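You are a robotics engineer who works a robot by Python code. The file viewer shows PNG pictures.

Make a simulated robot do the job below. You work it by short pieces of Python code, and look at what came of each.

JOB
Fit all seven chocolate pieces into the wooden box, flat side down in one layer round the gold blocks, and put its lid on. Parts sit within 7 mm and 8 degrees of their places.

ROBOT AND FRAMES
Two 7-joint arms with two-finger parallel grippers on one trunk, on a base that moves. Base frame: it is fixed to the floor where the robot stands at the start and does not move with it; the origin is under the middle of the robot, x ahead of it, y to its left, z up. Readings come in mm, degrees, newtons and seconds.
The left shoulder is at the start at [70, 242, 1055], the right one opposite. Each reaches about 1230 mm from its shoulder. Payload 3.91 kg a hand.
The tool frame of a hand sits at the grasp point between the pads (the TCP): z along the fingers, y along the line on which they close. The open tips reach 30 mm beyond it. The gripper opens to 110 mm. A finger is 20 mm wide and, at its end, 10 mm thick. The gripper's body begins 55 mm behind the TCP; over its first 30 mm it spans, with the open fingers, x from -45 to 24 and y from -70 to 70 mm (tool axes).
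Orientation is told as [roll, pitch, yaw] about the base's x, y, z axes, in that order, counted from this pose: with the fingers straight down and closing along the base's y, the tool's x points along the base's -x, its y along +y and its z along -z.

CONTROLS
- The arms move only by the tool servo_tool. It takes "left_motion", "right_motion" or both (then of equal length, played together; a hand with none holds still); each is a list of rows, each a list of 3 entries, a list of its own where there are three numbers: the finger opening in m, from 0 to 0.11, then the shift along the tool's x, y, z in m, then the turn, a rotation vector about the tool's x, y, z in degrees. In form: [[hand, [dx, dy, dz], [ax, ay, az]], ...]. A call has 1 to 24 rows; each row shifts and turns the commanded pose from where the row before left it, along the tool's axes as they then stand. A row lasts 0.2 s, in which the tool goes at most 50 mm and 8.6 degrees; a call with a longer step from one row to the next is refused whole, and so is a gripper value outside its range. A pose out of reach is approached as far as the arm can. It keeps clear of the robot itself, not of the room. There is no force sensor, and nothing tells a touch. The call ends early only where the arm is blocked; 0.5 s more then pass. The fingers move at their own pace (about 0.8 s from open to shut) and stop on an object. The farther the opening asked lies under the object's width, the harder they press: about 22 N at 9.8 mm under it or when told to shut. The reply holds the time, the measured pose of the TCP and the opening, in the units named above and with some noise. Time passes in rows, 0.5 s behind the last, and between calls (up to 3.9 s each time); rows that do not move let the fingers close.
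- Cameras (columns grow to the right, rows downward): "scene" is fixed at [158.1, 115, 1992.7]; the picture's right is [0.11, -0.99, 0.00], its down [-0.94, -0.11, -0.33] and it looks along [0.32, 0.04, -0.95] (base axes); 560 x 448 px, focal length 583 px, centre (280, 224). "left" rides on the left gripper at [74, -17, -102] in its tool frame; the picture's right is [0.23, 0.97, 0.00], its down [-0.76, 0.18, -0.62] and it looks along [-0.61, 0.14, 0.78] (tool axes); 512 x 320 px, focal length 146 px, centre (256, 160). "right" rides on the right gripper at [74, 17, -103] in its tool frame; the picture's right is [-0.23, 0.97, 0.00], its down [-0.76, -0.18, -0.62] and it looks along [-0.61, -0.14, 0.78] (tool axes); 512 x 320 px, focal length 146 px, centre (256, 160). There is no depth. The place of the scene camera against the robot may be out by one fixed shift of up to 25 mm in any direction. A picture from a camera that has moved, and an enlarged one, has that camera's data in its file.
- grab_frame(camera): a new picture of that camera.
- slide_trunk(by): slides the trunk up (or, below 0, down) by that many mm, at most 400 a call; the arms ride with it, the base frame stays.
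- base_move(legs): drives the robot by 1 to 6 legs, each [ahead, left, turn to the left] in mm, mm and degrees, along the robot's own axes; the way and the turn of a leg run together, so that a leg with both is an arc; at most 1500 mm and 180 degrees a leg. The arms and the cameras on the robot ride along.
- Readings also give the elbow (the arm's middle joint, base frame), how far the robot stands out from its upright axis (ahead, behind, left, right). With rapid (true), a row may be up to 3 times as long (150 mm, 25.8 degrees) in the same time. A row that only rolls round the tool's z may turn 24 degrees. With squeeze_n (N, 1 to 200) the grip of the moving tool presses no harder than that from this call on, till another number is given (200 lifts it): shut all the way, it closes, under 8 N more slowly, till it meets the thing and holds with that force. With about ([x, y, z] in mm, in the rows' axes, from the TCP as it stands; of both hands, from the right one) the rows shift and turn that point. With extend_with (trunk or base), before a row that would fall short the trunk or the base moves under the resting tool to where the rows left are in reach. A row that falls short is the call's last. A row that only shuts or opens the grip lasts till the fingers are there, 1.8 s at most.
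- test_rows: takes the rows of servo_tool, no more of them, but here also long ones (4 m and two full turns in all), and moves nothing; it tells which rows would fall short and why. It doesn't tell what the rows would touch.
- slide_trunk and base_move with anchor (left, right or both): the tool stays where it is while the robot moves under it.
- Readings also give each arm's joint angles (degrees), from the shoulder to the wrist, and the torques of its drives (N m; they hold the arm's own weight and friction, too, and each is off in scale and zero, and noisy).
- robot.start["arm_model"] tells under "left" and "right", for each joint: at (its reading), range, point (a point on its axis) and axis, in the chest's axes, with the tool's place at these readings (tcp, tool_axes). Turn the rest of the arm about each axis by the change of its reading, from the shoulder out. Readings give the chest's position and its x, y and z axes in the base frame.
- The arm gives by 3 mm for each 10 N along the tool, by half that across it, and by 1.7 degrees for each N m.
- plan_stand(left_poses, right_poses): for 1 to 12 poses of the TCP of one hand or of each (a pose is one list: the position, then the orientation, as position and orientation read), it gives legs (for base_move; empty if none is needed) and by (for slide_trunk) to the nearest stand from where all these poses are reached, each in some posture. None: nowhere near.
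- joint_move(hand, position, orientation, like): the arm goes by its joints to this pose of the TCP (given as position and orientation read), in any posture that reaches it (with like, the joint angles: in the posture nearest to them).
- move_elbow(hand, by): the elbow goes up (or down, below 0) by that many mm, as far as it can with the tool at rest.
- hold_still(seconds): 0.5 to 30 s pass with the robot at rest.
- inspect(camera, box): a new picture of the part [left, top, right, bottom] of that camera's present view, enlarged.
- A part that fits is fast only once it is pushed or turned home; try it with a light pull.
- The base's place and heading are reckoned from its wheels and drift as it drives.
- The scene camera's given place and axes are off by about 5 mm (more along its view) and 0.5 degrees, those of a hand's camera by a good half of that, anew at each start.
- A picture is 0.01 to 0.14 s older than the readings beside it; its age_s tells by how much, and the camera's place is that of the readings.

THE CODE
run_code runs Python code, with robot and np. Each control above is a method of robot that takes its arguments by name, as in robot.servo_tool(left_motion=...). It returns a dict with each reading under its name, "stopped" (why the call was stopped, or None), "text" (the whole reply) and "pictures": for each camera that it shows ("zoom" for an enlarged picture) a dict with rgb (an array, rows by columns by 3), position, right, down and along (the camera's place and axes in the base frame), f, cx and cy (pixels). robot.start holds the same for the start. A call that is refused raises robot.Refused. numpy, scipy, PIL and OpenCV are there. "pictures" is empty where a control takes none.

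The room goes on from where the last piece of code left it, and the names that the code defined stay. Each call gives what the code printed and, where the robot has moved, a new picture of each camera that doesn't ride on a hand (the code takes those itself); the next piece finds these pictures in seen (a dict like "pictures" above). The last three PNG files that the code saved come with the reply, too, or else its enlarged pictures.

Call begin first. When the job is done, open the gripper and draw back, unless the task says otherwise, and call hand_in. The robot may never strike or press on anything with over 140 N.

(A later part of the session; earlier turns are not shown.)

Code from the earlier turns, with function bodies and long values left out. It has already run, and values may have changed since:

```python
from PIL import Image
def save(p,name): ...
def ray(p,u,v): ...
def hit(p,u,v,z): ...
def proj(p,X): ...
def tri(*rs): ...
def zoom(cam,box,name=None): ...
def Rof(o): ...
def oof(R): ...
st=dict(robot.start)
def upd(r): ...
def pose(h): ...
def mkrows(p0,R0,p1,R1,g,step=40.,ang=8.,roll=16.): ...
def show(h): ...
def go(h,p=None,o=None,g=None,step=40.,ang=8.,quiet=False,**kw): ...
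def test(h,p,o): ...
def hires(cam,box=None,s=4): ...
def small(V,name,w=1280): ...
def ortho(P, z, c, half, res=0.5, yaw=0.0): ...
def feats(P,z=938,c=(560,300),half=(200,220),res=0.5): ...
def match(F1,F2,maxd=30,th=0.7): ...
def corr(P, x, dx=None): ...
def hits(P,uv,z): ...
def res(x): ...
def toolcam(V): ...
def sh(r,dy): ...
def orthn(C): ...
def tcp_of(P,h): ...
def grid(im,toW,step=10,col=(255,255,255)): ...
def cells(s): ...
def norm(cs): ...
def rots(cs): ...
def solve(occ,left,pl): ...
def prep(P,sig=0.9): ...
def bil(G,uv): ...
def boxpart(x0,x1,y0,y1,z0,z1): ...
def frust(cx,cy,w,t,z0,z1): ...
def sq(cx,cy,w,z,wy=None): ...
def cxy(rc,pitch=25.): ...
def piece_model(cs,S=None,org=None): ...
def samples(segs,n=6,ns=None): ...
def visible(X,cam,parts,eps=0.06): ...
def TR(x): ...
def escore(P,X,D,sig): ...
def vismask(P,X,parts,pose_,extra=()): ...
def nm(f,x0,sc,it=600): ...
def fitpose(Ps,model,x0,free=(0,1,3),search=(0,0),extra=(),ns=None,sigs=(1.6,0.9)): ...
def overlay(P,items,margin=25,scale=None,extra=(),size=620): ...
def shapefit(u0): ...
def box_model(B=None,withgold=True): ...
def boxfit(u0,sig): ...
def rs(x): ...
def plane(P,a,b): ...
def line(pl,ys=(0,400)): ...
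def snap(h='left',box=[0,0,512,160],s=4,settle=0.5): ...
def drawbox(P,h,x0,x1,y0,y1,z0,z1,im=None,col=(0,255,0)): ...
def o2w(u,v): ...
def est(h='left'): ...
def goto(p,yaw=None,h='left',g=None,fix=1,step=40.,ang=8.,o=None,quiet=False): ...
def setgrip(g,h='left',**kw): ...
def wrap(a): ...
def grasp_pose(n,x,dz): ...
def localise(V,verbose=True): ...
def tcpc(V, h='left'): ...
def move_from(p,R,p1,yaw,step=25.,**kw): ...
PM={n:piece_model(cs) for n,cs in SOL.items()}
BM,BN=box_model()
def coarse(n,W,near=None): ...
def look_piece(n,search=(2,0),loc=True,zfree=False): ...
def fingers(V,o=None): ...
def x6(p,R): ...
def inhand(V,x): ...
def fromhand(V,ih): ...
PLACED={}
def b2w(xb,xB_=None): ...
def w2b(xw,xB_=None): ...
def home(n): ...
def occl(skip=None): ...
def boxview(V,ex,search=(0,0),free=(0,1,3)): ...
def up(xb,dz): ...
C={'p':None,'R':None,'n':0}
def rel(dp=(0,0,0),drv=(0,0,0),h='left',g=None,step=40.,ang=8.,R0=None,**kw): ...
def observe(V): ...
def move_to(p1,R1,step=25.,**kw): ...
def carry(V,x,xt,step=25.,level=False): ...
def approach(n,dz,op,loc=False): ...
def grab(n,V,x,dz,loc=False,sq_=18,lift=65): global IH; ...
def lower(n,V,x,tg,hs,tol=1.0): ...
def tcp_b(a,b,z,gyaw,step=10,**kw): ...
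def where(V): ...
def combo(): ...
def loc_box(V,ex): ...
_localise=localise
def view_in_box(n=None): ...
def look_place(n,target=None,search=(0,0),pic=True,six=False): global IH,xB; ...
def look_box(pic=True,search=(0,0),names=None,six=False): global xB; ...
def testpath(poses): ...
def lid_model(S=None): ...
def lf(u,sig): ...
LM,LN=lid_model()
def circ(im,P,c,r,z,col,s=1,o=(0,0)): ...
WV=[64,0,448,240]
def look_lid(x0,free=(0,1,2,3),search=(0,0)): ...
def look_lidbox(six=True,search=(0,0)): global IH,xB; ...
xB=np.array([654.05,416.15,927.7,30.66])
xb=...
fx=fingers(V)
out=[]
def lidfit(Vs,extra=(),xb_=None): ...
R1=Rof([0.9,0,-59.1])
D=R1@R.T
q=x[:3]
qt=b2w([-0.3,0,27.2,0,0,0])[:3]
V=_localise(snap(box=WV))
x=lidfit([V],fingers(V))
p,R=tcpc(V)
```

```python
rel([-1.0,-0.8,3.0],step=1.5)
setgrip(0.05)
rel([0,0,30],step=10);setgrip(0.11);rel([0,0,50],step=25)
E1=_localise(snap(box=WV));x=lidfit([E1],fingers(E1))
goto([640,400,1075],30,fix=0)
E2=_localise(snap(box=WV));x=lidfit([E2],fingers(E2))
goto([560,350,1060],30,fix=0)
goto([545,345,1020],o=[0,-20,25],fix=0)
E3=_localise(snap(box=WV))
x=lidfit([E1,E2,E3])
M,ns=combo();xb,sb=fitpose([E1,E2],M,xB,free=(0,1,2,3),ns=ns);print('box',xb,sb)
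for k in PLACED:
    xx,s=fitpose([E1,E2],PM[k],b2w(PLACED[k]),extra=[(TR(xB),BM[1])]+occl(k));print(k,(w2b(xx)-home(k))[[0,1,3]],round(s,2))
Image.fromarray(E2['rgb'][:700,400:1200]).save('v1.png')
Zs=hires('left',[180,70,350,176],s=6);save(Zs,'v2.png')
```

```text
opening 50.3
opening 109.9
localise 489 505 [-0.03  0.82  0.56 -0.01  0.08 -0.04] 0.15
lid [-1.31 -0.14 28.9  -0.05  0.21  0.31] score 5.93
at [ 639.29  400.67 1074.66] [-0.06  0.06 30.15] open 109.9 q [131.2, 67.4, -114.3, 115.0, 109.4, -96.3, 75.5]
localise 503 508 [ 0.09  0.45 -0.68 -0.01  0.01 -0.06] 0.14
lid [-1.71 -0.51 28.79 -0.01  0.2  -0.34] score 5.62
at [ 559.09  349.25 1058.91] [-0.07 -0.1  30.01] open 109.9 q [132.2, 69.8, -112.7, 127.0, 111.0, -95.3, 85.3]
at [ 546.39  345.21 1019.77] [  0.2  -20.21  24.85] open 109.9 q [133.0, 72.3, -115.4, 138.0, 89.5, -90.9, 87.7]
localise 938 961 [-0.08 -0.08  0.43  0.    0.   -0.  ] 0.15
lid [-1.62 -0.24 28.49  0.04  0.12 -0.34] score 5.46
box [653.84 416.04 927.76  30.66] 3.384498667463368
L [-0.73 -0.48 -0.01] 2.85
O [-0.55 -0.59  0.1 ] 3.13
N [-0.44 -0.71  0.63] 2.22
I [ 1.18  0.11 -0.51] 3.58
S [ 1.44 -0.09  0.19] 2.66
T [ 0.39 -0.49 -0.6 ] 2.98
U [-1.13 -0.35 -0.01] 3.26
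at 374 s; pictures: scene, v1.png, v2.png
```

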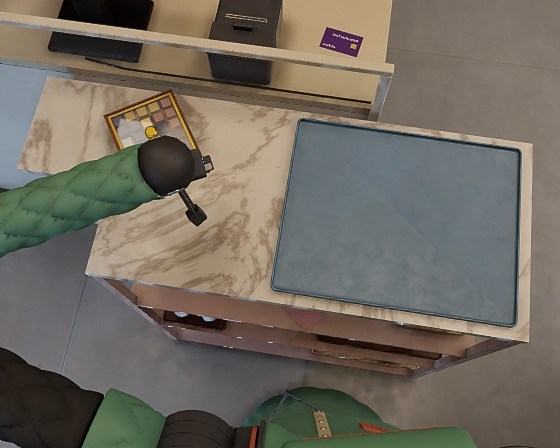

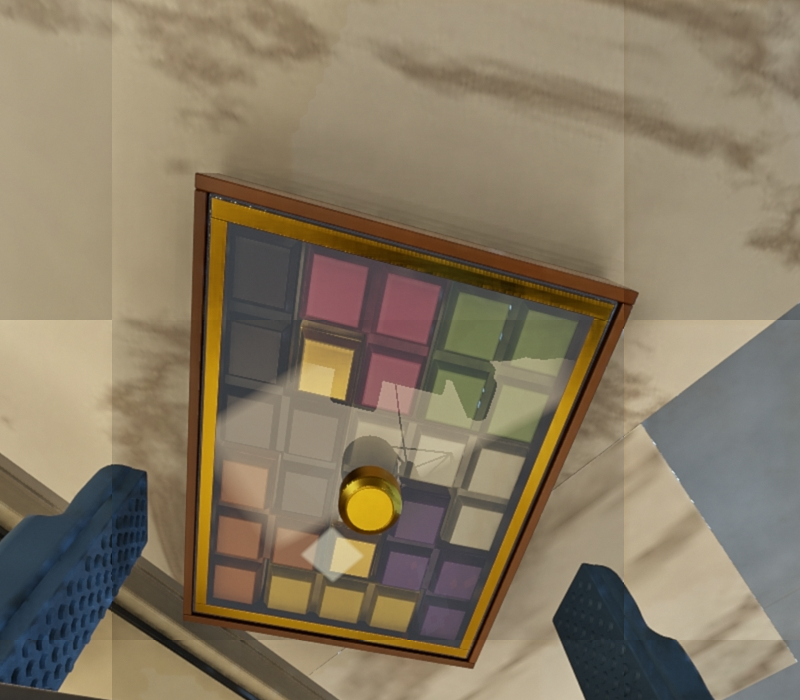

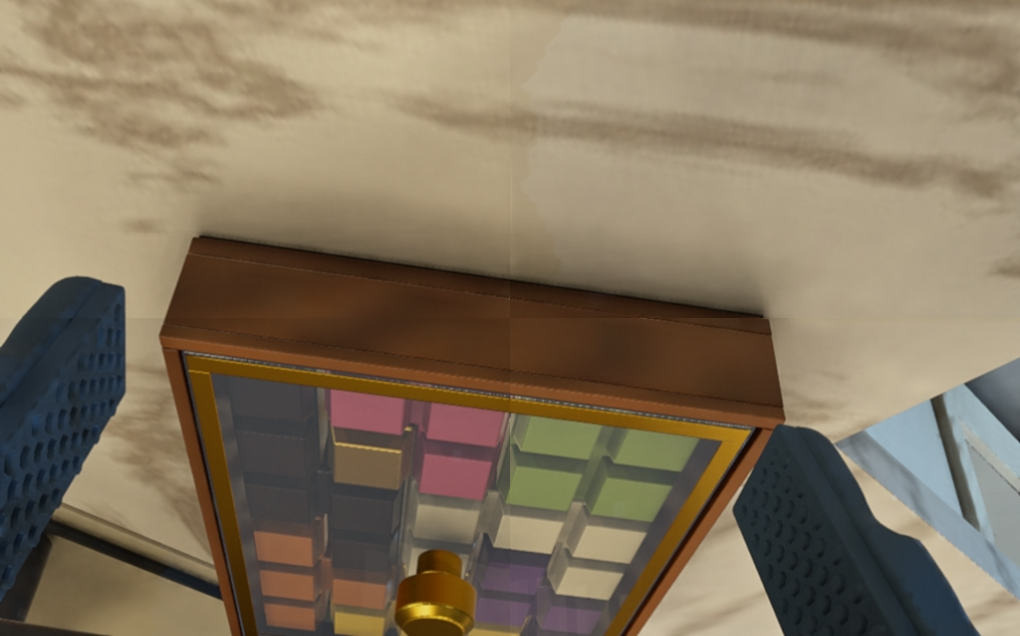

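```python
goto([520,340,1100],0,fix=0)
goto([480,540,1190],0,fix=0)
upd(robot.hold_still(seconds=3));show('left');show('right')
Za=zoom('scene',[90,80,220,200],'a.png')
```

```text
at [ 518.98  341.58 1098.8 ] [-0.06  0.17 -0.01] open 109.9 q [135.2, 70.9, -109.3, 129.5, 116.0, -99.0, 58.2]
at [ 483.03  523.81 1182.59] [-0.12  0.15  0.02] open 109.9 q [169.1, 83.0, -133.7, 119.4, 115.5, -115.9, 39.0]
left [483.6, 524.2, 1183.1] [-0.1, 0.2, 0.0] open 109.9 q [169.1, 83.0, -133.7, 119.4, 115.5, -115.9, 39.0] t 381.6
right [516.8, -500.1, 1201.3] [0.0, 0.1, -0.1] open 110.2 q [149.0, 78.8, -113.9, 116.2, -64.2, 115.3, -139.2] t 381.6
at 382 s; pictures: scene, a.png
```

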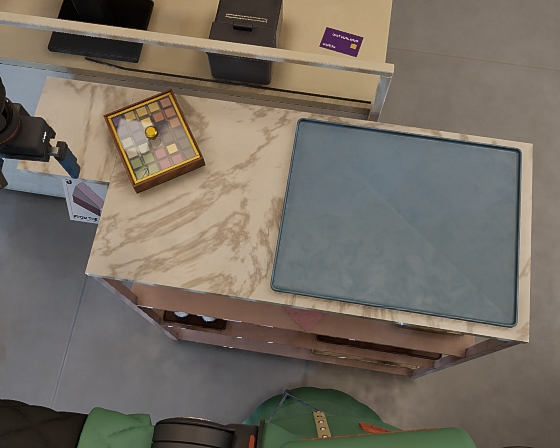

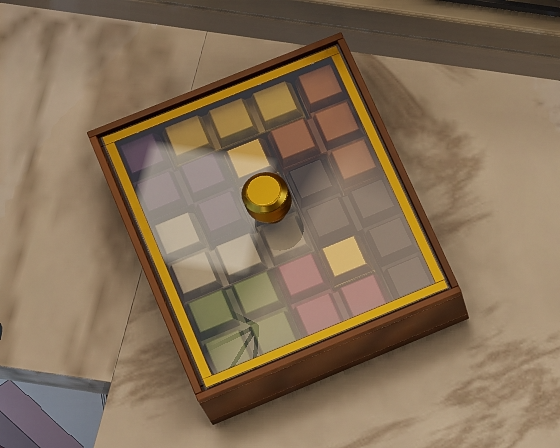

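Request:
hand_in()

```text
Handed in.
```

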